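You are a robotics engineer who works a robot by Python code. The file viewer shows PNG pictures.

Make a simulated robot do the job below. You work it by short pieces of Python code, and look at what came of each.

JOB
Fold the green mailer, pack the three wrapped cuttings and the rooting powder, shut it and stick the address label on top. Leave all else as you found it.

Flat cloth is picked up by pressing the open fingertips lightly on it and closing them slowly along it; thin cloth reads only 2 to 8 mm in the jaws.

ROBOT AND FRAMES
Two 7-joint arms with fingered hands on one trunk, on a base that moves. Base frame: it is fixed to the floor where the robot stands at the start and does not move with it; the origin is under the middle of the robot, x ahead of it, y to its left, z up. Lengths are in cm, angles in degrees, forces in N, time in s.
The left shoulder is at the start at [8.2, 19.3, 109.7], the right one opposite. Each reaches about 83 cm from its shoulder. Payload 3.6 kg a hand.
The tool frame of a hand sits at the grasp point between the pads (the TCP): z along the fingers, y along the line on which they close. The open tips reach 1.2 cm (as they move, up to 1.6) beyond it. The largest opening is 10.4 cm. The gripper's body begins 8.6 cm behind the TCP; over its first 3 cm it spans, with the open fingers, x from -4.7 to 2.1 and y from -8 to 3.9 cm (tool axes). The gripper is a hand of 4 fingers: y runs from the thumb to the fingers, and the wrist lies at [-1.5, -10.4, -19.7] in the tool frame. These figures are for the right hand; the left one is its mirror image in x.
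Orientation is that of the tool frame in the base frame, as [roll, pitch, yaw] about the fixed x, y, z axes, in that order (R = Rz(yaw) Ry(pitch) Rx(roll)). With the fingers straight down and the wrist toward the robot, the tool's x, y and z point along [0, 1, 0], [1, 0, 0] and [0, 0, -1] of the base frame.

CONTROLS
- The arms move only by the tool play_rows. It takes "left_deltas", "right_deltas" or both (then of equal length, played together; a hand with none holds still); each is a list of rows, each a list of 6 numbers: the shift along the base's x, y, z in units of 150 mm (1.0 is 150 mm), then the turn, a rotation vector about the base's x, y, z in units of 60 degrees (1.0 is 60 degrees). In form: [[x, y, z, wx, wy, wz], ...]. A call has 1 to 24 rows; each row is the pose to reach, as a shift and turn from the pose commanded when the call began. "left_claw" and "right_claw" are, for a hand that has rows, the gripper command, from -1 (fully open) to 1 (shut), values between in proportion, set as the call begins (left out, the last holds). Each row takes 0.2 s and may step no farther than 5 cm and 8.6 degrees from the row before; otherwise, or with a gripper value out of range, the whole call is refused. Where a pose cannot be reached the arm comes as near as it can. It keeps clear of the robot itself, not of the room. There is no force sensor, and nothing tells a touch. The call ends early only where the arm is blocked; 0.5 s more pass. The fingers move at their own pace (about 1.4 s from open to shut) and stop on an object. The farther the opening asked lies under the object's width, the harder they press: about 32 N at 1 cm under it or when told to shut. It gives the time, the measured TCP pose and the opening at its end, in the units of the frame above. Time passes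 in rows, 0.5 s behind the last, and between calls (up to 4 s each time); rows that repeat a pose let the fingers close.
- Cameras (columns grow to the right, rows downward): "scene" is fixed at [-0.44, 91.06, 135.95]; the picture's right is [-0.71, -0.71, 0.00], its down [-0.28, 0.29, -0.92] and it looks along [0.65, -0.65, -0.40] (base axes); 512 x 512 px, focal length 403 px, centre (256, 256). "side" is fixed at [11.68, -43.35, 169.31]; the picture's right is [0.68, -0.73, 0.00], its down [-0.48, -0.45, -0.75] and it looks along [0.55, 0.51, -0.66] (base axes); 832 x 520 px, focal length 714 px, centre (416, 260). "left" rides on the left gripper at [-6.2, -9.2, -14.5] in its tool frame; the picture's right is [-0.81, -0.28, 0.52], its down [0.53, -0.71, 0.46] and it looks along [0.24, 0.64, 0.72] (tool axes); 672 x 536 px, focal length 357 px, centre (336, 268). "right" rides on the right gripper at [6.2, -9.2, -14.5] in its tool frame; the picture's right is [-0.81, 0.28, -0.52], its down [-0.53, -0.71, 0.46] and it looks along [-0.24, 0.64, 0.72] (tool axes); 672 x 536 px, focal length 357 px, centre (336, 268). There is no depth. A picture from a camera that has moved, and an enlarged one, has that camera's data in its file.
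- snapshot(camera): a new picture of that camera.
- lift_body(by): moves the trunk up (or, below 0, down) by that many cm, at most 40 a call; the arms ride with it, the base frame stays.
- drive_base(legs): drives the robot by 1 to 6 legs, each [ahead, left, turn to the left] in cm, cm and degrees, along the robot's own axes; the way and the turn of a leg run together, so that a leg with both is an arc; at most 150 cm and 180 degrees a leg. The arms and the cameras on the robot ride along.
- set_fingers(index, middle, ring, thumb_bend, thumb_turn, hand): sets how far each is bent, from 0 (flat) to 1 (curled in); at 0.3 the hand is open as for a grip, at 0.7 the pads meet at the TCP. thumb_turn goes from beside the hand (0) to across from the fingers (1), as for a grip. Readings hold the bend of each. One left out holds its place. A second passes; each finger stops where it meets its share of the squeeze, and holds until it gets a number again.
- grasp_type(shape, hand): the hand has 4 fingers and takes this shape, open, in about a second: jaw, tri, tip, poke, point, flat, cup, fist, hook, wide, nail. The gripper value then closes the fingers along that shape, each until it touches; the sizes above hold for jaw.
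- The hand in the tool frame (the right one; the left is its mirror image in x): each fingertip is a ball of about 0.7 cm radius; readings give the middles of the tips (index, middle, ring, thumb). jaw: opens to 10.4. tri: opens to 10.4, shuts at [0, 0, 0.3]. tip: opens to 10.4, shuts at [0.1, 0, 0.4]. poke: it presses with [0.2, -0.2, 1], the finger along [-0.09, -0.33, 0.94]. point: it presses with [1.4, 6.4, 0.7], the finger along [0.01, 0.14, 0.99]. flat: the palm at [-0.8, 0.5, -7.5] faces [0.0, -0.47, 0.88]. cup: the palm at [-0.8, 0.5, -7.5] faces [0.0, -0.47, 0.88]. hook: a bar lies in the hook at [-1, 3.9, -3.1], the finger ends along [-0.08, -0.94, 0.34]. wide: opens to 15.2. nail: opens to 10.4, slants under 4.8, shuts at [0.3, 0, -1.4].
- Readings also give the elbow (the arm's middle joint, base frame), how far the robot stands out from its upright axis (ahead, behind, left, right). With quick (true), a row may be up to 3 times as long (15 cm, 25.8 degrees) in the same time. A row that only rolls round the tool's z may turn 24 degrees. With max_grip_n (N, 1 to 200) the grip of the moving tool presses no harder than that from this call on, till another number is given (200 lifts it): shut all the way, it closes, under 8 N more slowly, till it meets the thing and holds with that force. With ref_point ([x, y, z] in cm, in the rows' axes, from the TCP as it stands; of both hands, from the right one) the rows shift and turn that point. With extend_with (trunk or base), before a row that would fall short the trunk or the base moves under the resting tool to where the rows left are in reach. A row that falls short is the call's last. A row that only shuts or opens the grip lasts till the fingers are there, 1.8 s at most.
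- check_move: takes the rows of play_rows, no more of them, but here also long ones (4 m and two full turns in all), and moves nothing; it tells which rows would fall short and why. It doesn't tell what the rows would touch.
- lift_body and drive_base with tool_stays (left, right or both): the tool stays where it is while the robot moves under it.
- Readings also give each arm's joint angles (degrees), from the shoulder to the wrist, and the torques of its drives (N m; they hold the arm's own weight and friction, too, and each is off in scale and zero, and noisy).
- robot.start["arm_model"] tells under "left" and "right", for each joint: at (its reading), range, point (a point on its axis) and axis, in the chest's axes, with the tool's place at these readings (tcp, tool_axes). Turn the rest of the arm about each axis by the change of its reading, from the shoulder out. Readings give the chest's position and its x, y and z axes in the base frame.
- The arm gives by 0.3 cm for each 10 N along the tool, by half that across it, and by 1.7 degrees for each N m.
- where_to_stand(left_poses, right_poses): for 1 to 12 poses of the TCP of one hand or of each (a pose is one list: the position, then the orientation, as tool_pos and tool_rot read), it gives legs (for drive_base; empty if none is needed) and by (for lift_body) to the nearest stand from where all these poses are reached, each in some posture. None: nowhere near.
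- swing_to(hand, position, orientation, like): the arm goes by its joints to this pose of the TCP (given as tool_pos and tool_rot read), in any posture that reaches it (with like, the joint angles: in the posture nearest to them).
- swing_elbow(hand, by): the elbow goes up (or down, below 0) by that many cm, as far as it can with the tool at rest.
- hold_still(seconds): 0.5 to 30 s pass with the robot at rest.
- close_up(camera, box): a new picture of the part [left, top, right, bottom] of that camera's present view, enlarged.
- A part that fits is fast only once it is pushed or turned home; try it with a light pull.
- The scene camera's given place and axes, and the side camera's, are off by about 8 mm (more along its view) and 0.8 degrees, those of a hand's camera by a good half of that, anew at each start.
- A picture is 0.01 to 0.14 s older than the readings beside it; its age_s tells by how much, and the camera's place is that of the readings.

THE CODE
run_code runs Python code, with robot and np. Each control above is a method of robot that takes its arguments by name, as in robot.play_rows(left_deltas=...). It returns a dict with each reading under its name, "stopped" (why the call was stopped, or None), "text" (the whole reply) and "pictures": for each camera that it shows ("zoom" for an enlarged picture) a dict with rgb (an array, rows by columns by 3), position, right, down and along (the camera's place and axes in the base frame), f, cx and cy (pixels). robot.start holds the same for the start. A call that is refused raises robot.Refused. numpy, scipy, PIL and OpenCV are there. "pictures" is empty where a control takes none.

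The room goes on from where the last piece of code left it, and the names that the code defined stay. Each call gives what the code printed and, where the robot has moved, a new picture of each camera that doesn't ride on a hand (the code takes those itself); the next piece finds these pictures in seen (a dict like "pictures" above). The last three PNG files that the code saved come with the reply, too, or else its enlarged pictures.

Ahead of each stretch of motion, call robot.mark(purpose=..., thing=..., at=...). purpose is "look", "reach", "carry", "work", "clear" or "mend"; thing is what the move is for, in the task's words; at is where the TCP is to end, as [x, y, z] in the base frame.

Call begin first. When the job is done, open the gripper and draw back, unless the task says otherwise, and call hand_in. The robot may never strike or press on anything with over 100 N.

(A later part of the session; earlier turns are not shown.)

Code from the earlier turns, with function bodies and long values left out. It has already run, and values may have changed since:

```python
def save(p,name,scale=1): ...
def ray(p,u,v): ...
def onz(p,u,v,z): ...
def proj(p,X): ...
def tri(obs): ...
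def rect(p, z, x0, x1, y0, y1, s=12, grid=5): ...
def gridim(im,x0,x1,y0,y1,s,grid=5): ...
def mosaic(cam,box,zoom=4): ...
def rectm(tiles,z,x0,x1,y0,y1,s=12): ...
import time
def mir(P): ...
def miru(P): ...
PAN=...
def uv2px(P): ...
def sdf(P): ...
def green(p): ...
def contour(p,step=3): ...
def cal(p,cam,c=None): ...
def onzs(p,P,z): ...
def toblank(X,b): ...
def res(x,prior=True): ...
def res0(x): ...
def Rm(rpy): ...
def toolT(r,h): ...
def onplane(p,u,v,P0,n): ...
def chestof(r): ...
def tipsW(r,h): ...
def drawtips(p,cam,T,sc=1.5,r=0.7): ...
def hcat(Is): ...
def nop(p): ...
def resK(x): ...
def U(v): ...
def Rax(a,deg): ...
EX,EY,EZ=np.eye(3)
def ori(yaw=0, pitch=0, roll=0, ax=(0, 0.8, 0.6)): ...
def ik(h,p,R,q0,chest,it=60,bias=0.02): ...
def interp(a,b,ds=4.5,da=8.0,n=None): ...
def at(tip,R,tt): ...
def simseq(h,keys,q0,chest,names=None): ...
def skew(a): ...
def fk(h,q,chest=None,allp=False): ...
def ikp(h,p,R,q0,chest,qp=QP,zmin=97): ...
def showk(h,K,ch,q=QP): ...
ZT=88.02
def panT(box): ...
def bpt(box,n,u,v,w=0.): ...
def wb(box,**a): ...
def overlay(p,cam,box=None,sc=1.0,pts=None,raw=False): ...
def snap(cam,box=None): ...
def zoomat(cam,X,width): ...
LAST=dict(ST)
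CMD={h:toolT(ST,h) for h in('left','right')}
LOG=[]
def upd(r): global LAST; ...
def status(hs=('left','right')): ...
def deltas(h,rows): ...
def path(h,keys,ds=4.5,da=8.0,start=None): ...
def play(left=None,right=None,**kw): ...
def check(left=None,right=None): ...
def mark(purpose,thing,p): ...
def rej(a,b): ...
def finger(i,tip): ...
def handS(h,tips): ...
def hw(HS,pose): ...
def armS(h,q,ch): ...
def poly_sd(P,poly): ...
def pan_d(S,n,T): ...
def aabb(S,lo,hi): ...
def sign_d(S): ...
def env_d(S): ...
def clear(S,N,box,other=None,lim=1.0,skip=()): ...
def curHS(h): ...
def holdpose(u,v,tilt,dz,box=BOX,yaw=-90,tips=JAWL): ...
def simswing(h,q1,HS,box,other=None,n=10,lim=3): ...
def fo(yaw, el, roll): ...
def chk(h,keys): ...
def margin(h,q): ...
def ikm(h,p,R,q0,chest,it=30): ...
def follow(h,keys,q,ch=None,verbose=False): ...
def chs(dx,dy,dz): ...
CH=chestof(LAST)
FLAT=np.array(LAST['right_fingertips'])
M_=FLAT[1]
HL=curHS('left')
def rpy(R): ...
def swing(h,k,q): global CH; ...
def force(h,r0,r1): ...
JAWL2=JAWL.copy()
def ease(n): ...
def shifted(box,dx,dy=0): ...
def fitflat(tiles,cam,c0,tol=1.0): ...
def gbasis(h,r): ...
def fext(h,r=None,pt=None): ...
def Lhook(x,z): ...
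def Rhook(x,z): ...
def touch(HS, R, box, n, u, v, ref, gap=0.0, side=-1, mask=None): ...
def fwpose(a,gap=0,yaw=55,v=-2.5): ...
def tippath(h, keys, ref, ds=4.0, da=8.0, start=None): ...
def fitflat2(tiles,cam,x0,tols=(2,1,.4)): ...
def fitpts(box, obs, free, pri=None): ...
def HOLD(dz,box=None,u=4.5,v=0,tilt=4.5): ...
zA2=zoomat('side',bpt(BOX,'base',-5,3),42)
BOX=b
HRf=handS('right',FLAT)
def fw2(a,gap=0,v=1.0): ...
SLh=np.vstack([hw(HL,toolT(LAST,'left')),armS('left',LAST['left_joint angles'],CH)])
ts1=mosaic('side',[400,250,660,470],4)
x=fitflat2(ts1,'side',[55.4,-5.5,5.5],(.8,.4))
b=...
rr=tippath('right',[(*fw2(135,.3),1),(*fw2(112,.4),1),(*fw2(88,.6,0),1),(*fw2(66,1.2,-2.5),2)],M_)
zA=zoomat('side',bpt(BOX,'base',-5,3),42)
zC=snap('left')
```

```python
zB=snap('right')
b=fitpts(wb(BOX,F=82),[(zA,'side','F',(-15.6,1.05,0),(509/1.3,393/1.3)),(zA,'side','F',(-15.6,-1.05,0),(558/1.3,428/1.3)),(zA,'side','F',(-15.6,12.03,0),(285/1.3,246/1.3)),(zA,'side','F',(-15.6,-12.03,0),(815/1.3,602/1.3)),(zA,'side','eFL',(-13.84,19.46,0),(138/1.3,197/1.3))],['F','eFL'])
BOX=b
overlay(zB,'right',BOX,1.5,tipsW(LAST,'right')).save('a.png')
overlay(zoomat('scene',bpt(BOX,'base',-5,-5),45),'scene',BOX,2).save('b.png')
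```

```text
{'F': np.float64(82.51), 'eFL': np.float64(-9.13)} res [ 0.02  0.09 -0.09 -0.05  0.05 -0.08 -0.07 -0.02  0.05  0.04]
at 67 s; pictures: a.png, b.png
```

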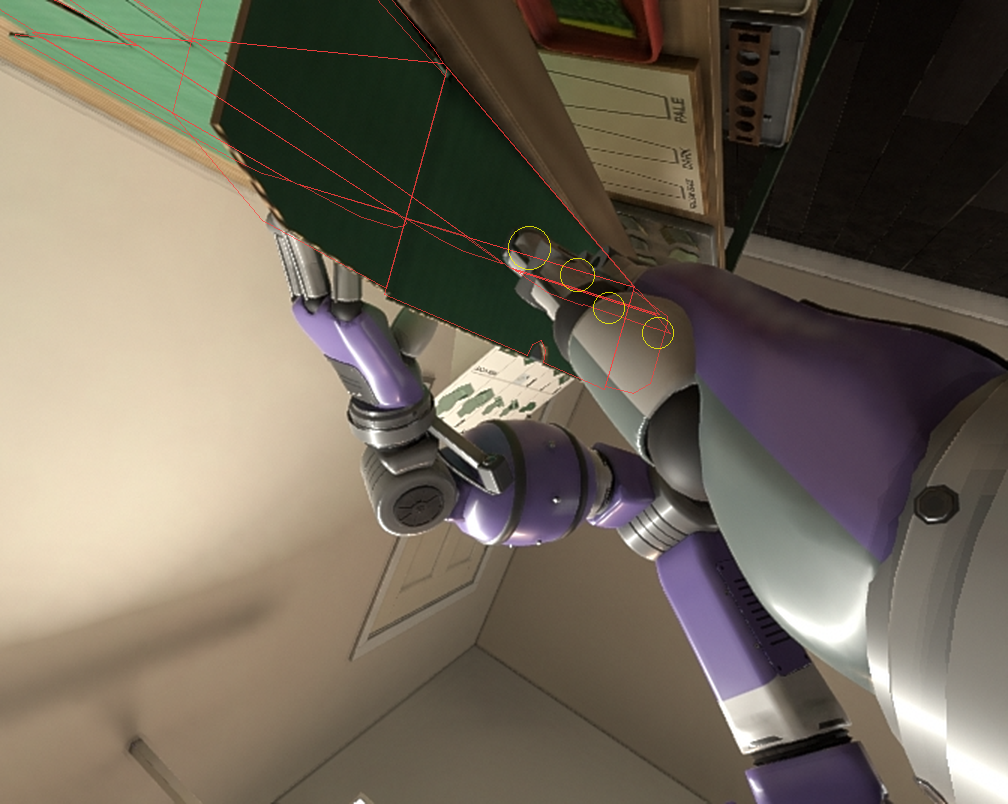

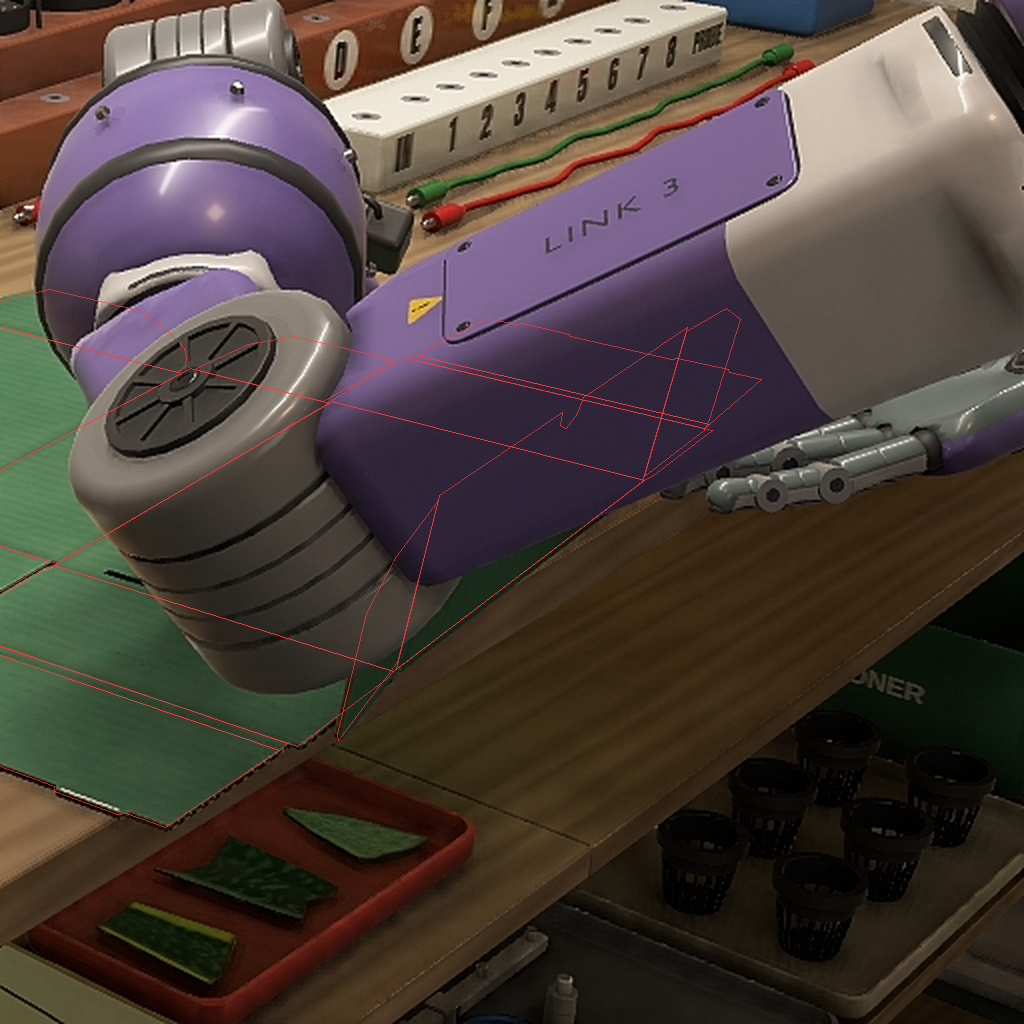

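```python
BOX['a']['eFR']=-5
BOX3=wb(BOX);BOX3['c']=np.array([51.3,-5.4]);BOX3['yaw']=0
HL=handS('left',JAWL2)
def inbox(box,R,ref,u,v,h):
    return at(bpt(box,'base',u,v,h),Rax(EZ,box['yaw'])@R,ref)
Rp=Rax(EY,11)@Rax(EX,-6.5)@ori(-91.5)
print((JAWL2@Rp.T).round(2))
for u in(-6.8,-7.0):
    k=inbox(BOX3,Rp,JAWL2[3],u,5.5,1.1);S=hw(HL,k);d=pan_d(S,'F',panT(BOX3))[0]
    print(u,[(HL[1][i],round(d[i],2)) for i in np.argsort(d)[:7]],clear(S,HL[1],BOX3,None,1.5))
qLn=np.array(LAST['left_joint angles']);qRn=np.array(LAST['right_joint angles'])
kL=[(CMD['left'][0]+[0,0,1.8],CMD['left'][1]),inbox(BOX,Rp,JAWL2[3],-6,5.5,1.2),inbox(BOX3,Rp,JAWL2[3],-6.9,5.5,1.1)]
follow('left',kL,qLn,verbose=True);print(chk('left',kL))
HRf=handS('right',FLAT)
def ins(s,z=89.05,yaw=66,el=-22):
    d=np.array([np.cos(np.radians(yaw)),np.sin(np.radians(yaw)),0]);return at(np.r_[71.6,-22.0,z]+d*s,fo(yaw,el,183),M_)
kR=[at((38,-16,94),fo(55,-10,190),M_),at((40,-29,100),fo(50,-18,186),M_),at((62,-30,96),fo(60,-22,183),M_),ins(-3.5,90)]
follow('right',kR+[ins(0),ins(7)],qRn,verbose=True);print(chk('right',kR+[ins(0),ins(7)]))
rr=tippath('right',kR,M_);print(len(rr))
for i,k in enumerate(rr):print(i,clear(hw(HRf,k),HRf[1],BOX3 if i>2 else BOX,None,2),end=' | ')
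```

```text
[[-0.69 -5.78  0.51]
 [ 1.05 -6.03  0.05]
 [ 2.75 -5.97  0.15]
 [-0.05  5.74 -1.16]]
-6.8 [('idxT', np.float64(-0.01)), ('idxs2', np.float64(0.23)), ('idx2', np.float64(0.3)), ('thT', np.float64(0.39)), ('th2', np.float64(0.45)), ('ths2', np.float64(0.53)), ('idxs1', np.float64(0.67))] base:0.28(thT) F:-0.01(idxT)
-7.0 [('idxT', np.float64(-0.21)), ('idxs2', np.float64(0.03)), ('idx2', np.float64(0.1)), ('thT', np.float64(0.19)), ('th2', np.float64(0.25)), ('ths2', np.float64(0.33)), ('idxs1', np.float64(0.47))] base:0.28(thT) F:-0.21(idxT)
   [ 75.  25. -59.  94.  69. -69. -29.] e 0.0 elb [ 40.  27. 105.] wr [ 58.   5. 110.]
   [ 67.  29. -55. 104.  81. -70. -26.] e 0.0 elb [ 36.  29. 103.] wr [ 54.   7. 108.]
   [ 64.  33. -57. 113.  81. -70. -25.] e 0.0 elb [ 35.  31. 102.] wr [ 50.   7. 108.]
every row is in reach
   [  11.   95.  -65.  133. -131.  -58.   -8.] e 0.0 elb [ 17. -54. 122.] wr [ 22. -38.  98.]
   [  12.  124.  -70.  129. -127.  -77.    5.] e 0.0 elb [ 20. -50. 137.] wr [ 23. -49. 108.]
   [ -36.  112.   13.   88. -140.  -61.   43.] e 0.0 elb [ 28. -51. 126.] wr [ 49. -52. 106.]
   [ -66.  136.   26.   57. -127.  -74.   45.] e 0.5 elb [ 39. -43. 120.] wr [ 59. -49. 100.]
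   [ -66.  141.   24.   56. -120.  -73.   43.] e 1.7 elb [ 41. -41. 120.] wr [ 61. -45. 100.]
   [ -66.  147.   26.   56. -116.  -67.   43.] e 3.2 elb [ 43. -38. 120.] wr [ 64. -40. 100.]
right hand would fall short: row 6 (row 6: joint 1, 2 at its end (1 is at the shoulder); short by 1.2 cm and 0.0 degrees; another posture of the arm reaches the last pose; with extend_with the robot looks for a place from which th
16
0  | 1  | 2  | 3 eFR:1.71(idxT) | 4  | 5  | 6  | 7  | 8  | 9  | 10  | 11  | 12  | 13  | 14  | 15 table:1.28(midT) |
at 69 s; pictures: scene, side
```

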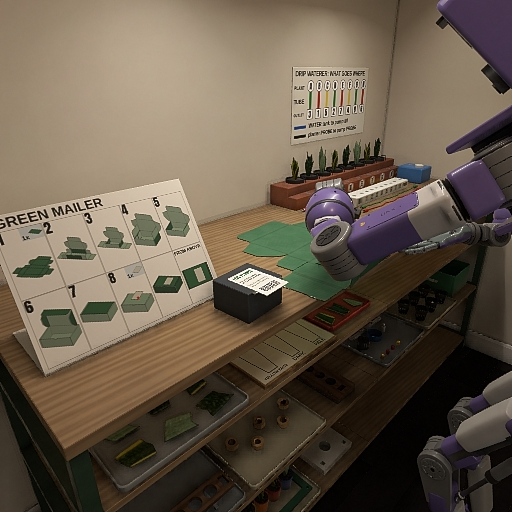

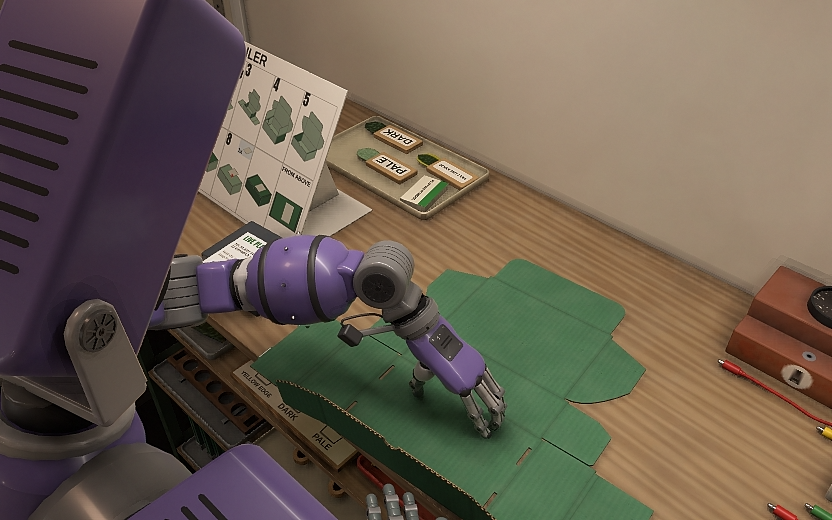

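```python
def simswing2(h,q0,q1,HS,box,other=None,n=12,lim=3,ref=None):
    a,b=fk(h,q0,CH)[0],fk(h,q1,CH)[0];md=0
    for s in np.linspace(0,1,n+1):
        q=q0+(q1-q0)*s;p=fk(h,q,CH);dev=np.linalg.norm(np.cross(p[0]-a,U(b-a)))
        print(round(s,2),(p[0]+(0 if ref is None else p[1]@ref)).round(0),'dev %.0f'%dev,clear(np.vstack([hw(HS,p),armS(h,q,CH)]),HS[1],box,other,lim))
Rret=at((38.5,-22,98),fo(52,-12,188),M_)
Q,mm,we,tot=follow('right',[at((39,-13,94),fo(54,-10,190),M_),Rret],qRn,verbose=True)
seed=np.array([60,45,-20,85,-50,65,-80.])
for tgt in(at((62,-30,97),fo(60,-22,183),M_),at((50,-32,100),fo(55,-20,183),M_)):
    qR,e,P=ikp('right',*tgt,seed,CH,seed);print(qR,e,P[3],P[5])
    simswing2('right',Q[-1],qR,HRf,BOX3,ref=M_,lim=4)
    print('direct');simswing2('right',qRn,qR,HRf,BOX,ref=M_,lim=4)
```

```text
[  11.   90.  -63.  136. -127.  -51.  -13.] e 0.0 elb [ 17. -53. 120.] wr [ 23. -35.  98.]
   [  10.  111.  -67.  134. -128.  -71.   -5.] e 0.0 elb [ 19. -52. 130.] wr [ 21. -43. 103.]
[ 29.47  47.14  11.86  88.63 -58.2   71.4  -69.48] 0.000253000165563436 [ 20.96 -45.52 101.77] [ 48.7  -52.14 106.74]
0.0 [ 38. -22.  98.] dev 0 eFR:3.52(idxT)
0.08 [ 43. -24.  94.] dev 4 eFR:-0.57(mid2)
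0.17 [ 48. -26.  91.] dev 7 table:1.78(midT) eFR:1.31(ring2) oR:1.59(midT) sR:1.58(midT) iR:1.65(midT)
0.25 [ 53. -28.  88.] dev 9 table:-0.47(midT) oR:0.47(ringT) sR:-0.17(ringT) iR:-0.67(midT)
0.33 [ 57. -30.  87.] dev 10 table:-1.90(midT) oR:2.79(ringT) sR:2.18(ringT) iR:-0.76(mids1)
0.42 [ 60. -32.  86.] dev 11 table:-2.66(midT) iR:-0.88(ring1)
0.5 [ 62. -34.  86.] dev 11 table:-2.89(midT) cables:2.84(thT) iR:-0.72(ring1)
0.58 [ 64. -34.  86.] dev 10 table:-2.63(midT) cables:2.27(thT) iR:0.25(ring1)
0.67 [ 65. -34.  87.] dev 9 table:-1.82(midT) cables:2.51(thT) iR:1.49(ring1)
0.75 [ 65. -34.  88.] dev 8 table:-0.35(midT) cables:3.37(idx1) iR:2.73(ring2)
0.83 [ 65. -32.  91.] dev 6 table:1.86(midT) iR:3.92(ring2)
0.92 [ 64. -31.  94.] dev 3 
1.0 [ 62. -30.  97.] dev 0 
direct
0.0 [43. -9. 92.] dev 0 F:2.42(idxT) eFR:3.35(thT)
0.08 [ 48. -11.  89.] dev 4 table:0.02(idx2) base:0.13(midT) F:-0.72(idxs2) eFR:-0.72(thT) oR:1.75(thT)
0.17 [ 52. -14.  87.] dev 7 table:-2.10(midT) base:-0.90(mid1) F:-0.71(mid1) eFR:-0.97(th1) oR:-0.82(idxs0) sR:3.42(th2)
0.25 [ 56. -17.  85.] dev 10 table:-3.74(midT) base:0.24(ring1) F:0.97(rings0) eFR:-1.32(palm) oR:-0.82(mids0) sR:0.65(palm) iR:1.16(palm)
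0.33 [ 59. -20.  84.] dev 11 table:-4.70(midT) base:2.56(ring2) eFR:-1.65(palm) oR:-1.03(mid0) sR:-0.77(idxs0) iR:-0.63(thT)
0.42 [ 61. -22.  84.] dev 12 table:-5.04(midT) eFR:1.20(palm) oR:-0.80(rings0) sR:-0.39(mids0) iR:-0.81(mid0)
0.5 [ 63. -25.  84.] dev 13 table:-4.82(midT) oR:0.13(rings0) sR:-0.25(rings0) iR:-0.82(rings0)
0.58 [ 64. -26.  85.] dev 12 table:-4.03(midT) eBR:3.79(midT) oR:1.12(rings1) sR:0.62(rings1) iR:-0.82(mids0)
0.67 [ 64. -28.  86.] dev 11 table:-2.68(midT) eBR:3.52(ringT) oR:1.18(ringT) sR:0.75(rings2) iR:-0.76(rings1)
0.75 [ 64. -28.  88.] dev 10 table:-0.73(midT) eBR:3.86(midT) oR:1.69(ringT) sR:1.06(ringT) iR:-0.67(midT)
0.83 [ 64. -29.  91.] dev 7 table:1.79(midT) oR:3.61(ringT) sR:3.18(ringT) iR:1.59(midT)
0.92 [ 63. -29.  94.] dev 4 
1.0 [ 62. -30.  97.] dev 0 
[  0.32  38.83  43.05 111.71 -55.46  74.37 -62.7 ] 0.00046303181037435023 [  8.85 -43.37 100.03] [ 34.64 -53.16 108.83]
0.0 [ 38. -22.  98.] dev 0 eFR:3.52(idxT)
0.08 [ 43. -22.  94.] dev 5 F:3.27(ringT) eFR:-0.72(mids2)
0.17 [ 47. -22.  92.] dev 9 table:3.22(midT) F:2.99(ringT) eFR:-0.76(rings1) oR:3.00(midT) sR:3.35(idx2) iR:3.43(idx2)
0.25 [ 51. -22.  90.] dev 12 table:1.53(midT) base:3.29(ringT) eFR:0.47(palm) oR:1.33(midT) sR:1.96(idx2) iR:2.04(idx2)
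0.33 [ 54. -22.  89.] dev 15 table:0.64(midT) base:3.28(ringT) eFR:2.14(palm) oR:0.44(midT) sR:1.30(idx2) iR:1.30(idx2)
0.42 [ 57. -23.  89.] dev 16 table:0.42(midT) base:3.92(ringT) eBR:2.04(midT) oR:0.22(midT) sR:1.17(idxT) iR:1.22(idx2)
0.5 [ 59. -24.  89.] dev 17 table:0.77(midT) eBR:0.82(midT) oR:0.57(midT) sR:1.07(midT) iR:1.46(mid2)
0.58 [ 59. -25.  90.] dev 16 table:1.65(midT) eBR:1.54(midT) oR:1.46(midT) sR:1.54(midT) iR:1.68(midT)
0.67 [ 59. -26.  92.] dev 15 table:3.00(midT) eBR:3.17(midT) oR:2.92(midT) sR:2.85(midT) iR:2.84(midT)
0.75 [ 58. -28.  93.] dev 12 
0.83 [ 56. -29.  96.] dev 9 
0.92 [ 54. -30.  98.] dev 5 
1.0 [ 50. -32. 100.] dev 0 
direct
0.0 [43. -9. 92.] dev 0 F:2.42(idxT) eFR:3.35(thT)
0.08 [ 47. -10.  90.] dev 4 table:1.24(idx2) base:1.37(idx2) F:-0.60(thT) eFR:-0.20(thT) oR:2.90(thT)
0.17 [ 51. -12.  89.] dev 7 table:0.31(idx2) base:0.11(idx2) F:-0.79(mid1) eFR:-0.83(ths1) oR:0.87(idx1)
0.25 [ 54. -14.  88.] dev 10 table:-0.34(midT) base:-0.54(midT) F:-0.82(rings0) eFR:-1.35(ths0) oR:-0.04(idx2)
0.33 [ 56. -16.  88.] dev 13 table:-0.61(midT) base:-0.70(midT) F:0.82(rings0) eFR:-1.57(palm) oR:-0.41(idx2) sR:3.24(thT) iR:3.73(thT)
0.42 [ 58. -18.  88.] dev 14 table:-0.44(midT) base:-0.43(midT) F:2.97(palm) eFR:-0.82(palm) oR:-0.64(midT) sR:2.28(idx1) iR:2.72(thT)
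0.5 [ 59. -20.  89.] dev 15 table:0.16(midT) base:1.09(ringT) eFR:0.63(palm) oR:-0.04(midT) sR:1.54(idx2) iR:1.83(idx1)
0.58 [ 59. -22.  90.] dev 14 table:1.19(midT) base:3.36(ringT) eFR:2.10(palm) oR:0.99(midT) sR:1.62(idx2) iR:1.68(idx2)
0.67 [ 58. -24.  91.] dev 13 table:2.63(midT) eFR:3.75(palm) oR:2.43(midT) sR:2.73(midT) iR:2.91(idxT)
0.75 [ 57. -26.  93.] dev 11 
0.83 [ 56. -28.  95.] dev 8 
0.92 [ 53. -30.  98.] dev 5 
1.0 [ 50. -32. 100.] dev 0
at 69 s; pictures: none, as the robot has not moved
```

```python
mark('reach','green mailer, lid',ins(-3.5,90)[0])
r=upd(robot.swing_elbow(hand='right',by=-13));status(['right'])
qRn=np.array(LAST['right_joint angles'])
follow('right',kR+[ins(0),ins(7)],qRn,verbose=True);print(chk('right',kR+[ins(0),ins(7)]))
```

```text
right pos [ 41.9  -15.48 100.54] dev [ 0.09  0.1  -0.2 ] rot dev [-0.19 -0.23 -0.01] w 0.0 
   q [ -15.7   60.3  -16.7  130.3 -163.1  -27.8   24.1] tau [ 0.98  6.93  4.13  4.23  0.19 -0.69 -0.18] elb [7.85, -48.91, 107.79] 
   tips [[44.34, -11.29, 91.85], [43.2, -9.0, 92.38], [40.81, -8.56, 92.65], [44.21, -16.61, 92.51]]
t 71.1 chest [13.87, -3.03, 122.87]
   [ -58.   67.   19.  133. -159.  -42.   21.] e 0.0 elb [  5. -51. 118.] wr [ 22. -38.  98.]
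   [ -66.   50.   62.  129. -164.  -52.   58.] e 16.6 elb [ -2. -48. 120.] wr [ 24. -50. 109.]
   [ -65.  101.   56.   88. -163.  -54.   59.] e 0.0 elb [ 24. -52. 121.] wr [ 49. -52. 106.]
   [ -66.  134.   30.   57. -130.  -73.   46.] e 2.3 elb [ 39. -44. 120.] wr [ 60. -49. 101.]
   [ -66.  141.   25.   57. -122.  -72.   43.] e 2.2 elb [ 41. -41. 120.] wr [ 61. -45. 100.]
   [ -66.  147.   26.   56. -116.  -67.   43.] e 3.2 elb [ 43. -38. 120.] wr [ 64. -40. 100.]
right hand would fall short: row 6 (row 6: joint 1, 2 at its end (1 is at the shoulder); short by 1.2 cm and 0.0 degrees; another posture of the arm reaches the last pose; with extend_with the robot looks for a place from which th
at 72 s; pictures: scene, side
```

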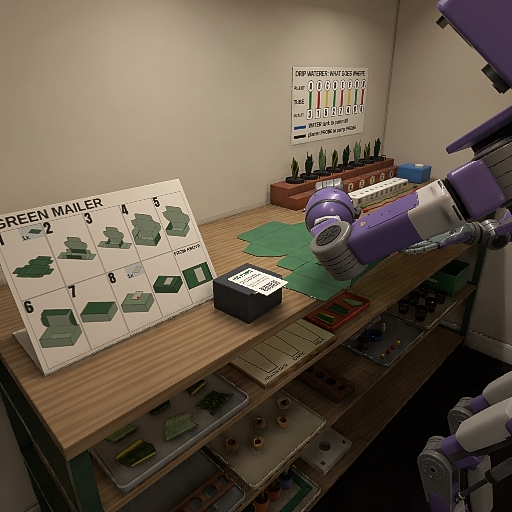

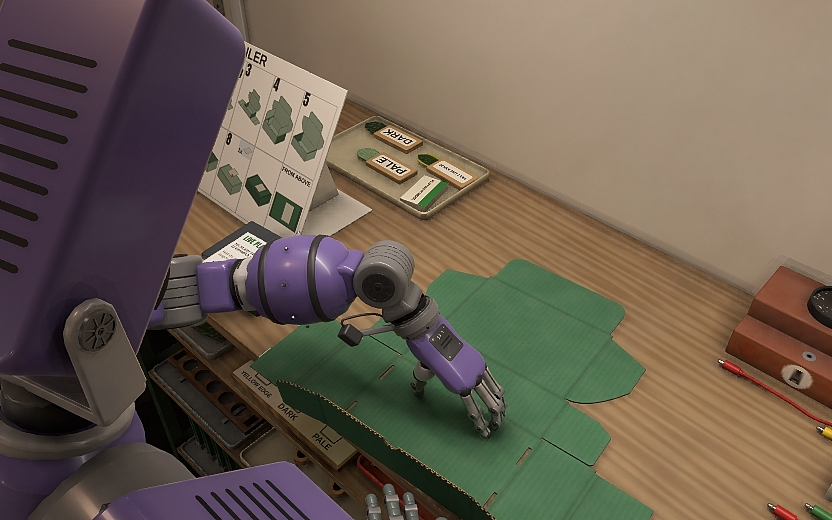

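```python
def minclear(S,box,other=None,skip=()):
    T=panT(box);D=[d.min() for n,d in env_d(S).items() if n not in skip]+[pan_d(S,n,T)[0].min() for n in PAN if n not in skip]
    if other is not None:D.append((np.linalg.norm(S[:,None,:3]-other[None,:,:3],axis=-1)-S[:,3:4]-other[None,:,3]).min())
    return min(D)
def swingcost(h,qs,HS,box,ref,other=None,n=8):
    L=0;cl=[];dv=0
    for q0,q1 in zip(qs[:-1],qs[1:]):
        ps=[fk(h,q0+(q1-q0)*s,CH) for s in np.linspace(0,1,n+1)]
        T=np.array([p+R@ref for p,R in ps]);C=np.array([p for p,R in ps]);L+=np.linalg.norm(np.diff(T,axis=0),axis=1).sum()
        dv=max(dv,np.linalg.norm(np.cross(C-C[0],U(C[-1]-C[0])),axis=1).max(),(min(C[0,2],C[-1,2])-C[:,2].min())*4)
        cl+=[minclear(hw(HS,p),box,other) for p in ps[1:]]
    return L,np.array(cl),dv
tgt=at((64,-29,96),fo(62,-22,183),M_);seed=np.array([60,45,-20,85,-50,65,-80.])
qT,e,P=ikp('right',*tgt,seed,CH,seed);print(qT)
from scipy.optimize import minimize
def cst(q):
    L,cl,dv=swingcost('right',[qRn,q,qT],HRf,BOX,M_)
    need=np.r_[2.2,3,np.full(len(cl)-2,4.)]
    return L+8*np.maximum(need-cl,0).sum()+2*max(0,dv-12)+np.maximum(8-margin('right',q),0).sum()
best=None
for q0 in([-15,45,20,130,-90,10,-40],[-20,40,30,125,-70,35,-60]):
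    s=minimize(cst,np.array(q0,float),method='Powell',options={'maxfev':500,'xtol':1,'ftol':.01});print(s.x,s.fun)
    if best is None or s.fun<best.fun:best=s
qV=best.x
simswing2('right',qRn,qV,HRf,BOX,ref=M_,lim=5,n=8);simswing2('right',qV,qT,HRf,BOX,ref=M_,lim=5,n=8)
print(fk('right',qV,CH,True)[2][[3,5]])
```

```text
[ 36.2   47.78   3.64  82.39 -56.31  71.46 -73.24]
[  18.68   34.82   19.93  135.86 -106.78   26.53  -15.45] 100.59097084277906
[  25.89   25.63   32.04  136.12 -117.63   67.83   24.38] 96.99644189566908
0.0 [43. -9. 92.] dev 0 table:4.16(idxT) base:4.51(idxT) F:2.40(idxT) eFR:3.33(thT)
0.12 [ 50. -12.  93.] dev 3 table:3.94(idx2) base:3.74(idx2) F:-0.72(rings2) eFR:-0.72(th2) oR:3.99(idx1)
0.25 [ 56. -16.  95.] dev 5 F:0.81(rings0) eFR:0.35(mid0)
0.38 [ 60. -19.  98.] dev 6 eFR:4.49(palm)
0.5 [ 62. -22. 100.] dev 6 
0.62 [ 63. -25. 103.] dev 5 
0.75 [ 63. -26. 105.] dev 3 
0.88 [ 62. -27. 107.] dev 2 
1.0 [ 60. -27. 109.] dev 0 
0.0 [ 60. -27. 109.] dev 0 
0.12 [ 61. -26. 106.] dev 2 
0.25 [ 61. -25. 103.] dev 3 
0.38 [ 61. -25. 101.] dev 4 
0.5 [ 62. -25. 100.] dev 4 
0.62 [ 62. -25.  98.] dev 4 
0.75 [ 62. -26.  97.] dev 3 
0.88 [ 63. -27.  96.] dev 2 
1.0 [ 64. -29.  96.] dev 0 
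[[ 19.61 -37.13  94.81]
 [ 37.24 -39.56 117.63]]
at 72 s; pictures: none, as the robot has not moved
```

```python
out=[]
for z in(100,103):
  for y in(-16,-24):
    for el in(-15,-28,-40):
      for yaw in(30,45):
        k1=at((39.5,-11,95),fo(53,-11,190),M_);k2=at((41,y,z),fo(yaw,el,188),M_)
        Q,mm,we,tot=follow('right',[k1,k2],qRn)
        if we>.3:continue
        L,cl,dv=swingcost('right',[Q[-1],qT],HRf,BOX,M_,n=10)
        out.append((round(L),round(cl.min(),1),round(dv),z,y,el,yaw,Q[-1].round(0)))
for o in sorted(out,key=lambda o:-o[1]):print(o)
```

```text
at 72 s; pictures: none, as the robot has not moved
```

```python
for k2 in(at((43,-12,99),fo(45,-15,188),M_),at((44,-14,100),fo(35,-15,188),M_),at((42,-14,99),fo(45,0,188),M_),at((42,-22,99),fo(45,-20,188),M_),at((40,-22,99),fo(25,-10,188),M_)):
    k1=at((41,-10,96),fo(53,-9,190),M_)
    Q,mm,we,tot=follow('right',[k1,k2],qRn,verbose=True)
    L,cl,dv=swingcost('right',[Q[-1],qT],HRf,BOX,M_,n=10);print(round(L),cl.round(1),round(dv),chk('right',[k1,k2])[:90])
```

```text
[ -34.   62.   -1.  141. -159.  -24.   19.] e 0.0 elb [  5. -50. 112.] wr [ 24. -32. 100.]
   [ -43.   55.   16.  144. -154.   -8.   17.] e 11.9 elb [  1. -48. 113.] wr [ 24. -34. 102.]
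44 [-0.2 -3.6 -5.8 -7.4 -8.7 -8.2 -6.4 -3.3  1.1  7.1] 47 right hand would fall short: row 2 (row 2: joint 4 at its end (1 is at the shoulder); shor
   [ -34.   62.   -1.  141. -159.  -24.   19.] e 0.0 elb [  5. -50. 112.] wr [ 24. -32. 100.]
   [ -46.   42.   17.  144. -155.   -3.   12.] e 18.9 elb [ -4. -44. 111.] wr [ 21. -33. 101.]
42 [ 1.3 -0.8 -2.8 -4.8 -7.1 -9.5 -8.  -4.2  0.7  7.1] 47 right hand would fall short: row 2 (row 2: joint 4 at its end (1 is at the shoulder); shor
   [ -34.   62.   -1.  141. -159.  -24.   19.] e 0.0 elb [  5. -50. 112.] wr [ 24. -32. 100.]
   [ -41.   55.    6.  138. -159.  -37.   16.] e 0.0 elb [  1. -48. 112.] wr [ 22. -33.  98.]
52 [-0.6 -0.8 -3.7 -6.6 -8.2 -8.5 -7.1 -4.   0.7  7.1] 60 every row is in reach
   [ -34.   62.   -1.  141. -159.  -24.   19.] e 0.0 elb [  5. -50. 112.] wr [ 24. -32. 100.]
   [ -66.   54.   53.  144. -164.  -26.   46.] e 6.9 elb [ -1. -49. 120.] wr [ 25. -40. 109.]
57 [ 6.8  7.2  3.1 -0.6 -3.8 -5.  -4.2 -2.3  1.4  7.1] 44 every row is in reach
   [ -34.   62.   -1.  141. -159.  -24.   19.] e 0.0 elb [  5. -50. 112.] wr [ 24. -32. 100.]
   [ -63.   35.   22.  144. -156.  -29.   10.] e 6.7 elb [ -9. -41. 118.] wr [ 14. -35. 101.]
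52 [ 4.9  2.2 -0.2 -2.7 -5.4 -8.4 -9.8 -5.8 -0.2  7.1] 70 right hand would fall short: row 2 (row 2: joint 4 at its end (1 is at the shoulder); shor
at 75 s; pictures: scene, side
```

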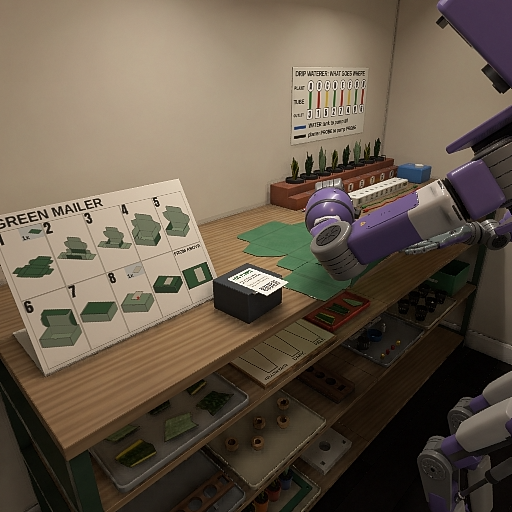

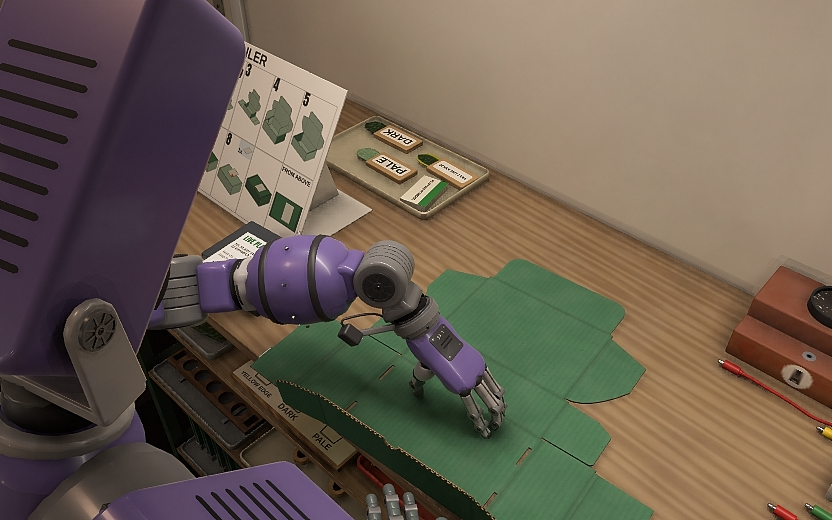

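```python
SLh=np.vstack([hw(HL,toolT(LAST,'left')),armS('left',LAST['left_joint angles'],CH)])
sub=np.array([i for i,n in enumerate(HRf[1]) if n[-1] in 'T01' and 's' not in n[-2:] or n in('wrist','cam')]+[i for i,n in enumerate(HRf[1]) if n=='palm'][::3])
def fastclear(S,box,pans,other):
    T=box if isinstance(box,dict) and 'base' in box else panT(box)
    D=[aabb(S,(47.3,-120,0),(120,85,ZT+.3)).min(),aabb(S,(50,-100,80),(96,-42,89.6)).min()]+[pan_d(S,n,T)[0].min() for n in pans]
    if other is not None:D.append((np.linalg.norm(S[:,None,:3]-other[None,::4,:3],axis=-1)-S[:,3:4]-other[None,::4,3]).min())
    return min(D)
def viasearch(h,q0,qT,HS,box,pans,other,ref,first=2.,need=4.,iters=14,pop=40,seed=0,init=None):
    T=panT(box);rng=np.random.default_rng(seed);Hs=(HS[0][sub],None)
    def cst(q):
        L=0;pen=0
        for j,(a,b) in enumerate(((q0,q),(q,qT))):
            ss=np.array([0,.04,.1,.2,.35,.5,.65,.8,1]) if j==0 else np.linspace(0,1,7)
            ps=[fk(h,a+(b-a)*s,CH) for s in ss];P=np.array([p+R@ref for p,R in ps]);C=np.array([p for p,R in ps])
            L+=np.linalg.norm(np.diff(P,axis=0),axis=1).sum()+abs(b-a).max()*.05
            pen+=2*max(0,np.linalg.norm(np.cross(C-C[0],U(C[-1]-C[0])),axis=1).max()-14)+5*max(0,min(C[0,2],C[-1,2])-C[:,2].min()-3)
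            for s,p in zip(ss[1:],ps[1:]):pen+=10*max(0,(min(need,first+s*10) if j==0 else need)-fastclear(hw(Hs,p),T,pans,other))
        return L+pen+np.maximum(6-margin(h,q),0).sum()*2
    mu=(q0+qT)/2 if init is None else np.array(init,float);sg=np.diag(np.array([25,20,25,15,35,30,35.])**2);best=(1e9,None)
    for it in range(iters):
        X=rng.multivariate_normal(mu,sg,pop);c=np.array([cst(x) for x in X]);o=np.argsort(c)
        if c[o[0]]<best[0]:best=(c[o[0]],X[o[0]])
        E=X[o[:pop//5]];sg=.5*sg+.5*((E-mu).T@(E-mu))/len(E);mu=E.mean(0)
    return best
t0=time.time()
for sd,init in((0,None),(1,[-25,35,30,135,-70,40,-60])):
    c,qV=viasearch('right',qRn,qT,HRf,BOX,['F','eFR'],SLh,M_,seed=sd,init=init,iters=22);print(c,qV,time.time()-t0)
    simswing2('right',qRn,qV,HRf,BOX,ref=M_,lim=5,n=8);simswing2('right',qV,qT,HRf,BOX,ref=M_,lim=5,n=6)
    globals()['qV%d'%sd]=qV
```

```text
120.68140969739082 [ 53.36  46.16 -71.25 137.95 -64.96 -91.6  -63.62] 19.7314612865448
0.0 [43. -9. 92.] dev 0 table:4.16(idxT) base:4.51(idxT) F:2.40(idxT) eFR:3.33(thT)
0.12 [46. -8. 99.] dev 3 F:1.54(idx2) eFR:3.34(th2)
0.25 [ 48.  -8. 106.] dev 6 
0.38 [ 51. -10. 111.] dev 7 
0.5 [ 54. -13. 114.] dev 7 
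0.62 [ 57. -16. 115.] dev 6 
0.75 [ 59. -17. 114.] dev 4 
0.88 [ 61. -18. 111.] dev 2 
1.0 [ 62. -18. 108.] dev 0 
0.0 [ 62. -18. 108.] dev 0 
0.17 [ 68. -15. 109.] dev 7 
0.33 [ 72. -13. 108.] dev 12 F:4.88(wrist) eFR:4.60(wrist)
0.5 [ 75. -15. 105.] dev 14 
0.67 [ 74. -19. 101.] dev 12 
0.83 [ 71. -24.  98.] dev 7 
1.0 [ 64. -29.  96.] dev 0 
97.45603051981647 [ -7.89 128.16 -37.42 146.39 -98.12 -88.3  -17.66] 38.15240740776062
0.0 [43. -9. 92.] dev 0 table:4.16(idxT) base:4.51(idxT) F:2.40(idxT) eFR:3.33(thT)
0.12 [42. -9. 96.] dev 2 F:3.12(idxT) eFR:4.03(thT)
0.25 [41. -9. 99.] dev 4 F:4.59(idxT)
0.38 [ 41. -10. 102.] dev 4 
0.5 [ 41. -11. 104.] dev 4 
0.62 [ 43. -12. 106.] dev 3 
0.75 [ 45. -14. 108.] dev 2 
0.88 [ 47. -17. 109.] dev 1 
1.0 [ 49. -20. 110.] dev 0 
0.0 [ 49. -20. 110.] dev 0 
0.17 [ 56. -25. 104.] dev 1 
0.33 [ 63. -31.  99.] dev 0 
0.5 [ 67. -36.  96.] dev 2 
0.67 [ 68. -38.  93.] dev 3 table:4.73(midT) cables:4.79(idx2)
0.83 [ 67. -35.  93.] dev 2 table:4.40(midT) iR:4.75(midT)
1.0 [ 64. -29.  96.] dev 0
at 75 s; pictures: none, as the robot has not moved
```

```python
qV=qV1.copy();qV[3]=138;via=fk('right',qV,CH);print(via[0]+via[1]@M_)
kR=[fk('right',qRn+(qV-qRn)*s,CH) for s in(.25,.6,1)]
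print(chk('right',kR));Q,mm,we,tot=follow('right',kR,qRn,verbose=True)
rr=path('right',kR);print(len(rr))
for k in rr:print(clear(hw(HRf,k),HRf[1],BOX,SLh,3),end=' | ')
Rp=Rax(EY,9)@Rax(EX,-6.5)@ori(-89.3)
k=inbox(BOX3,Rp,JAWL2[3],-7.0,5.5,1.1);S=hw(HL,k);d=pan_d(S,'F',panT(BOX3))[0]
print([(HL[1][i],round(d[i],2)) for i in np.argsort(d)[:7]],clear(S,HL[1],BOX3,None,1.5))
tgt=at((67,-31,99),fo(62,-22,183),M_);qT,e,P=ikp('right',*tgt,seed,CH,seed);print(qT)
simswing2('right',Q[-1],qT,HRf,BOX3,ref=M_,lim=6,n=8)
```

```text
[ 52.2  -24.02 108.68]
every row is in reach
   [ -22.   69.   -9.  132. -160.  -39.   27.] e 0.0 elb [  9. -51. 112.] wr [ 28. -34.  97.]
   [ -44.   71.   20.  135. -152.  -43.   28.] e 0.0 elb [  8. -52. 116.] wr [ 29. -37. 102.]
   [ -45.   60.   42.  138. -150.  -27.   27.] e 0.0 elb [  4. -50. 115.] wr [ 30. -41. 108.]
7
F:2.83(idxT) |  |  |  |  |  |  | [('idxT', np.float64(0.16)), ('thT', np.float64(0.19)), ('th2', np.float64(0.2)), ('ths2', np.float64(0.3)), ('idxs2', np.float64(0.36)), ('idx2', np.float64(0.4)), ('ths0', np.float64(0.51))] base:0.28(thT) F:0.16(idxT)
[ 47.41  48.51  -0.44  73.62 -57.06  75.75 -71.91]
0.0 [ 52. -24. 109.] dev 0 
0.12 [ 58. -34. 105.] dev 5 
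0.25 [ 62. -41. 100.] dev 10 
0.38 [ 63. -46.  95.] dev 14 cables:4.64(midT)
0.5 [ 64. -47.  91.] dev 15 table:2.17(midT) cables:0.59(midT)
0.62 [ 65. -44.  89.] dev 14 table:0.12(midT) cables:-1.46(midT)
0.75 [ 66. -40.  89.] dev 11 table:0.76(midT) cables:-0.27(idxT)
0.88 [ 67. -35.  93.] dev 6 table:4.27(midT) cables:4.24(idx2)
1.0 [ 67. -31.  99.] dev 0
at 77 s; pictures: scene, side
```

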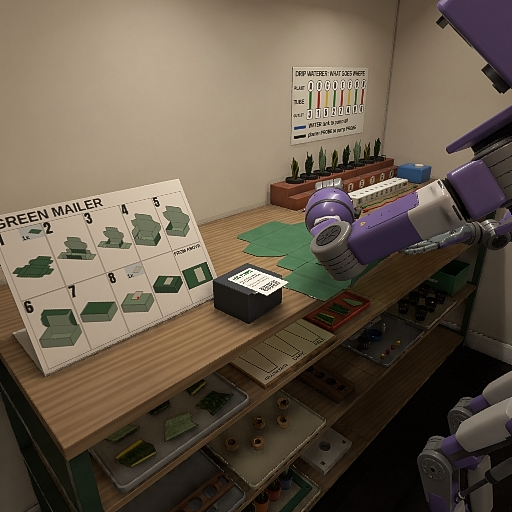

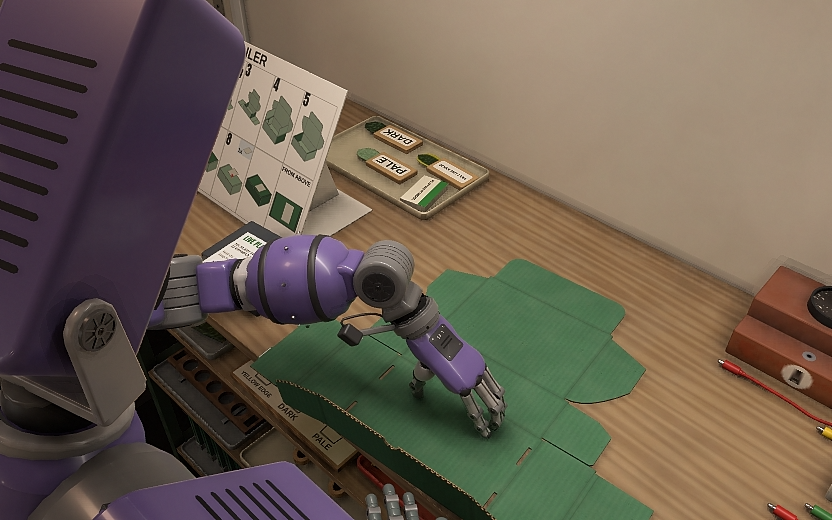

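```python
qa=Q[-1]
for qb in([-40,55,62,132,-145,22,25],[-25,50,65,130,-140,30,20],[-15,45,60,125,-130,35,10]):
    qb=np.array(qb,float);k2=[fk('right',qa+(qb-qa)*s,CH) for s in(.5,1)]
    print('tips',[(k[0]+k[1]@M_).round(0) for k in k2])
    ks=kR+k2+[at((64,-29,96),fo(62,-22,183),M_),ins(0),ins(7)]
    follow('right',ks,qRn,verbose=True);print(chk('right',ks+[at((60,-14,99),fo(98,-20,180),M_)]))
```

```text
tips [array([ 57., -37., 106.]), array([ 56., -51., 105.])]
   [ -22.   69.   -9.  132. -160.  -39.   27.] e 0.0 elb [  9. -51. 112.] wr [ 28. -34.  97.]
   [ -44.   71.   20.  135. -152.  -43.   28.] e 0.0 elb [  8. -52. 116.] wr [ 29. -37. 102.]
   [ -45.   60.   42.  138. -150.  -27.   27.] e 0.0 elb [  4. -50. 115.] wr [ 30. -41. 108.]
   [ -42.   57.   52.  135. -148.   -2.   26.] e 0.0 elb [  3. -50. 114.] wr [ 31. -44. 112.]
   [ -42.   56.   63.  132. -148.   21.   29.] e 0.0 elb [  2. -50. 114.] wr [ 31. -47. 116.]
   [ -65.  106.   56.   82. -162.  -56.   59.] e 0.0 elb [ 27. -52. 121.] wr [ 51. -52. 106.]
   [ -66.  139.   28.   57. -124.  -71.   44.] e 3.3 elb [ 40. -42. 120.] wr [ 61. -45. 100.]
   [ -66.  147.   26.   56. -116.  -67.   43.] e 3.2 elb [ 43. -38. 120.] wr [ 64. -40. 100.]
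every row is in reach
tips [array([ 59., -41., 110.]), array([ 56., -57., 113.])]
   [ -22.   69.   -9.  132. -160.  -39.   27.] e 0.0 elb [  9. -51. 112.] wr [ 28. -34.  97.]
   [ -44.   71.   20.  135. -152.  -43.   28.] e 0.0 elb [  8. -52. 116.] wr [ 29. -37. 102.]
   [ -45.   60.   42.  138. -150.  -27.   27.] e 0.0 elb [  4. -50. 115.] wr [ 30. -41. 108.]
   [ -35.   55.   54.  134. -146.    1.   25.] e 0.0 elb [  3. -49. 112.] wr [ 32. -45. 114.]
   [ -32.   52.   68.  130. -146.   27.   29.] e 0.0 elb [  2. -49. 112.] wr [ 30. -49. 120.]
   [ -66.  106.   57.   82. -162.  -56.   60.] e 0.0 elb [ 27. -52. 121.] wr [ 51. -52. 106.]
   [ -66.  139.   28.   57. -124.  -71.   44.] e 3.3 elb [ 40. -42. 120.] wr [ 61. -45. 100.]
   [ -66.  147.   26.   56. -116.  -67.   43.] e 3.2 elb [ 43. -38. 120.] wr [ 64. -40. 100.]
right hand would fall short: row 8 (row 8: joint 1, 2 at its end (1 is at the shoulder); short by 2.1 cm and 0.0 degrees; another posture of the arm reaches the last pose; with extend_with the robot looks for a place from which th
tips [array([ 59., -44., 110.]), array([ 55., -59., 109.])]
   [ -22.   69.   -9.  132. -160.  -39.   27.] e 0.0 elb [  9. -51. 112.] wr [ 28. -34.  97.]
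   [ -44.   71.   20.  135. -152.  -43.   28.] e 0.0 elb [  8. -52. 116.] wr [ 29. -37. 102.]
   [ -45.   60.   42.  138. -150.  -27.   27.] e 0.0 elb [  4. -50. 115.] wr [ 30. -41. 108.]
   [ -31.   53.   51.  132. -146.    4.   24.] e 0.0 elb [  3. -48. 110.] wr [ 32. -46. 113.]
   [ -32.   51.   65.  125. -141.   25.   30.] e 0.0 elb [  2. -48. 111.] wr [ 30. -52. 117.]
   [ -66.  106.   57.   82. -162.  -56.   60.] e 0.0 elb [ 27. -52. 121.] wr [ 51. -52. 106.]
   [ -66.  139.   28.   57. -124.  -71.   44.] e 3.3 elb [ 40. -42. 120.] wr [ 61. -45. 100.]
   [ -66.  147.   26.   56. -116.  -67.   43.] e 3.2 elb [ 43. -38. 120.] wr [ 64. -40. 100.]
right hand would fall short: row 8 (row 8: joint 1, 2 at its end (1 is at the shoulder); short by 2.1 cm and 0.0 degrees; another posture of the arm reaches the last pose; with extend_with the robot looks for a place from which th
at 80 s; pictures: scene, side
```

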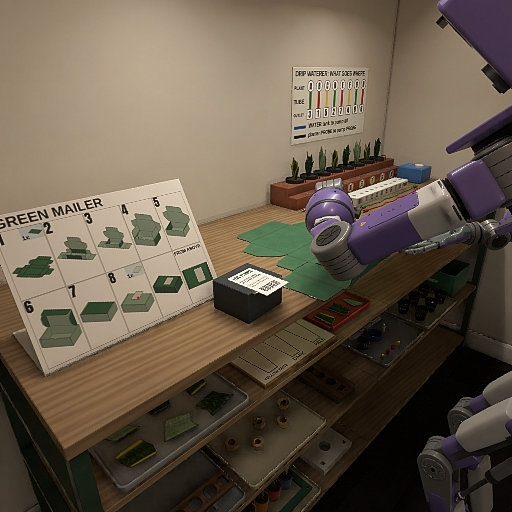

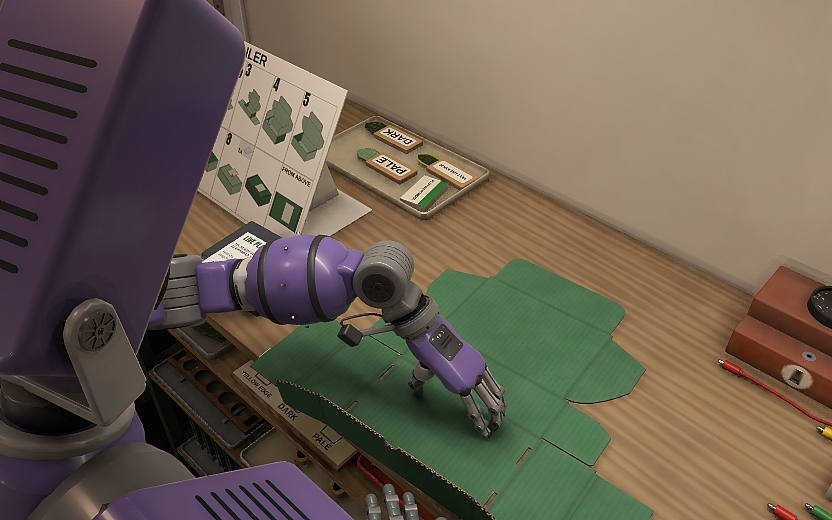

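```python
Q,mm,we,tot=follow('right',kR[:2],qRn);qa=Q[-1];print(qa,kR[1][0]+kR[1][1]@M_)
res_=[]
for tip in((58,-24,100),(60,-26,103),(55,-24,104)):
  for yaw in(30,40,50):
    for el in(-12,-22,-32):
      for ez in(0,1):
        sd=np.array([0,38,35,120,-55,30,-60.]) if ez else np.array([10,50,20,120,-70,30,-60.])
        k=at(tip,fo(yaw,el,186),M_);q,e,P=ikp('right',*k,sd,CH,sd)
        if e>.05 or q[5]<12:continue
        L,cl,dv=swingcost('right',[qa,q],HRf,BOX,M_,n=8);res_.append((round(L),round(cl.min(),1),round(dv),tip,yaw,el,q.round(0)))
for o in sorted([o for o in res_ if o[1]>3],key=lambda o:o[0]+o[2])[:10]:print(o)
```

```text
[ -43.9    70.84   19.94  134.92 -152.09  -42.87   27.71] [ 44.35 -14.56 102.89]
(18, np.float64(5.0), 2, (58, -24, 100), 30, -32, array([   8.,   48.,   18.,  139., -121.,   46.,    6.]))
(18, np.float64(6.0), 2, (55, -24, 104), 30, -12, array([-19.,  46.,  28., 142., -92.,  12., -28.]))
(19, np.float64(5.2), 2, (58, -24, 100), 30, -22, array([  -3.,   46.,   20.,  138., -115.,   28.,   -6.]))
(21, np.float64(5.4), 2, (60, -26, 103), 30, -22, array([   3.,   48.,   23.,  135., -109.,   33.,   -6.]))
(20, np.float64(5.9), 3, (55, -24, 104), 30, -12, array([-12.,  36.,  29., 142., -93.,  23., -29.]))
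(22, np.float64(5.1), 2, (60, -26, 103), 30, -32, array([  15.,   50.,   19.,  135., -115.,   50.,    5.]))
(22, np.float64(5.0), 3, (58, -24, 100), 30, -32, array([  12.,   38.,   20.,  139., -120.,   55.,   -1.]))
(22, np.float64(5.5), 3, (55, -24, 104), 40, -32, array([  6.,  51.,  30., 138., -96.,  51.,  -8.]))
(23, np.float64(5.6), 3, (60, -26, 103), 30, -12, array([ -6.,  49.,  21., 132., -86.,  14., -34.]))
(24, np.float64(5.4), 3, (60, -26, 103), 30, -22, array([   9.,   38.,   24.,  135., -108.,   43.,  -12.]))
at 80 s; pictures: none, as the robot has not moved
```

```python
def lerpbox(a,b,s):
    c=wb(a);c['c']=a['c']+(b['c']-a['c'])*s;c['yaw']=a['yaw']+(b['yaw']-a['yaw'])*s;return c
rl=[(CMD['left'][0]+[0,0,1.8],CMD['left'][1])]
rl+=path('left',[(*inbox(BOX,Rp,JAWL2[3],-5.6,5.5,1.3),5)],start=rl[0])
rl+=[inbox(BOX,Rp,JAWL2[3],-6.9,5.5,1.15)]+[inbox(lerpbox(BOX,BOX3,s),Rp,JAWL2[3],-7.12,5.5,1.12) for s in(.15,.4,.65,.87,1)]
for k in rl[:7]:print(clear(hw(HL,k),HL[1],BOX,None,.5),end=' | ')
rr=path('right',kR[:2]);print(len(rr))
mark('work','green mailer, draw to the table edge',rl[-1][0])
play(left=rl,right=rr);status()
ts1=mosaic('side',[380,270,640,480],4)
x=fitflat2(ts1,'side',[*BOX3['c'],0]);print(x)
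BOX['c']=x[:2];BOX['yaw']=x[2]
zC=snap('left');overlay(zC,'left',BOX,1.5,tipsW(LAST,'left')).save('b.png')
qa=np.array(LAST['right_joint angles']);sd=np.array([6,42,23,133,-105,38,-12.])
tg=at((61,-26,102),fo(33,-22,186),M_);qT,e,P=ikp('right',*tg,sd,CH,sd);print(qT,e)
simswing2('right',qa,qT,HRf,BOX,ref=M_,lim=6,n=8)
follow('right',[at((66,-29,94),fo(62,-22,183),M_),ins(0),ins(7)],qT,verbose=True);
```

```text
|  |  |  |  | base:0.48(thT) | base:0.33(thT) F:0.27(idxT) | 4
left pos [44.38 -5.59 90.18] dev [-0.03  0.06 -0.19] rot dev [-0.11  0.12  0.11] w 9.82 
   q [ 63.2  33.7 -57.4 115.7  78.  -68.4 -22.3] tau [13.25  0.36  7.73  4.09  0.68  0.37 -0.06] elb [34.6, 31.86, 102.08] 
   tips [[43.87, -11.46, 90.63], [45.62, -11.44, 90.27], [47.36, -11.45, 90.38], [44.19, 0.25, 89.35]]
right pos [ 42.39 -22.01 110.51] dev [ 0.02 -0.09 -0.05] rot dev [ 0.18  0.04 -0.12] w 0.0 
   q [ -48.3   74.7   21.7  134.6 -146.6  -45.4   22.1] tau [ 1.21  3.34  6.16  3.38  0.1  -0.64 -0.13] elb [10.03, -52.58, 117.11] 
   tips [[45.68, -16.84, 102.66], [44.4, -14.65, 103.29], [41.99, -14.3, 103.32], [45.65, -22.2, 102.74]]
t 83.4 chest [13.88, -3.01, 123.04]
Traceback (most recent call last):
  File "code61", line 12, in <module>
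    x=fitflat2(ts1,'side',[*BOX3['c'],0]);print(x)
  File "code40", line 8, in fitflat2
    Xk=X[abs(sdf(toblank(X,np.r_[x,0,1.002,1.005])))<tol]
             ~~~^^^^^^^^^^^^^^^^^^^^^^^^^^^^^^^^^^^
  File "code11", line 11, in sdf
    def sdf(P): q=uv2px(P); return map_coordinates(SDF,[q[...,1],q[...,0]],order=1,mode='nearest')
                  ~~~~~^^^
  File "code11", line 4, in uv2px
    def uv2px(P): P=np.asarray(P,float); return np.stack([(P[...,0]+20)*S,(P[...,1]+33)*S],-1)
                                                          ~~~~~~~~~~~~~^~
ValueError: operands could not be broadcast together with shapes (1716,) (64,4)
at 83 s; pictures: scene, side, 228_zoom.png, 229_zoom.png, 230_zoom.png
```

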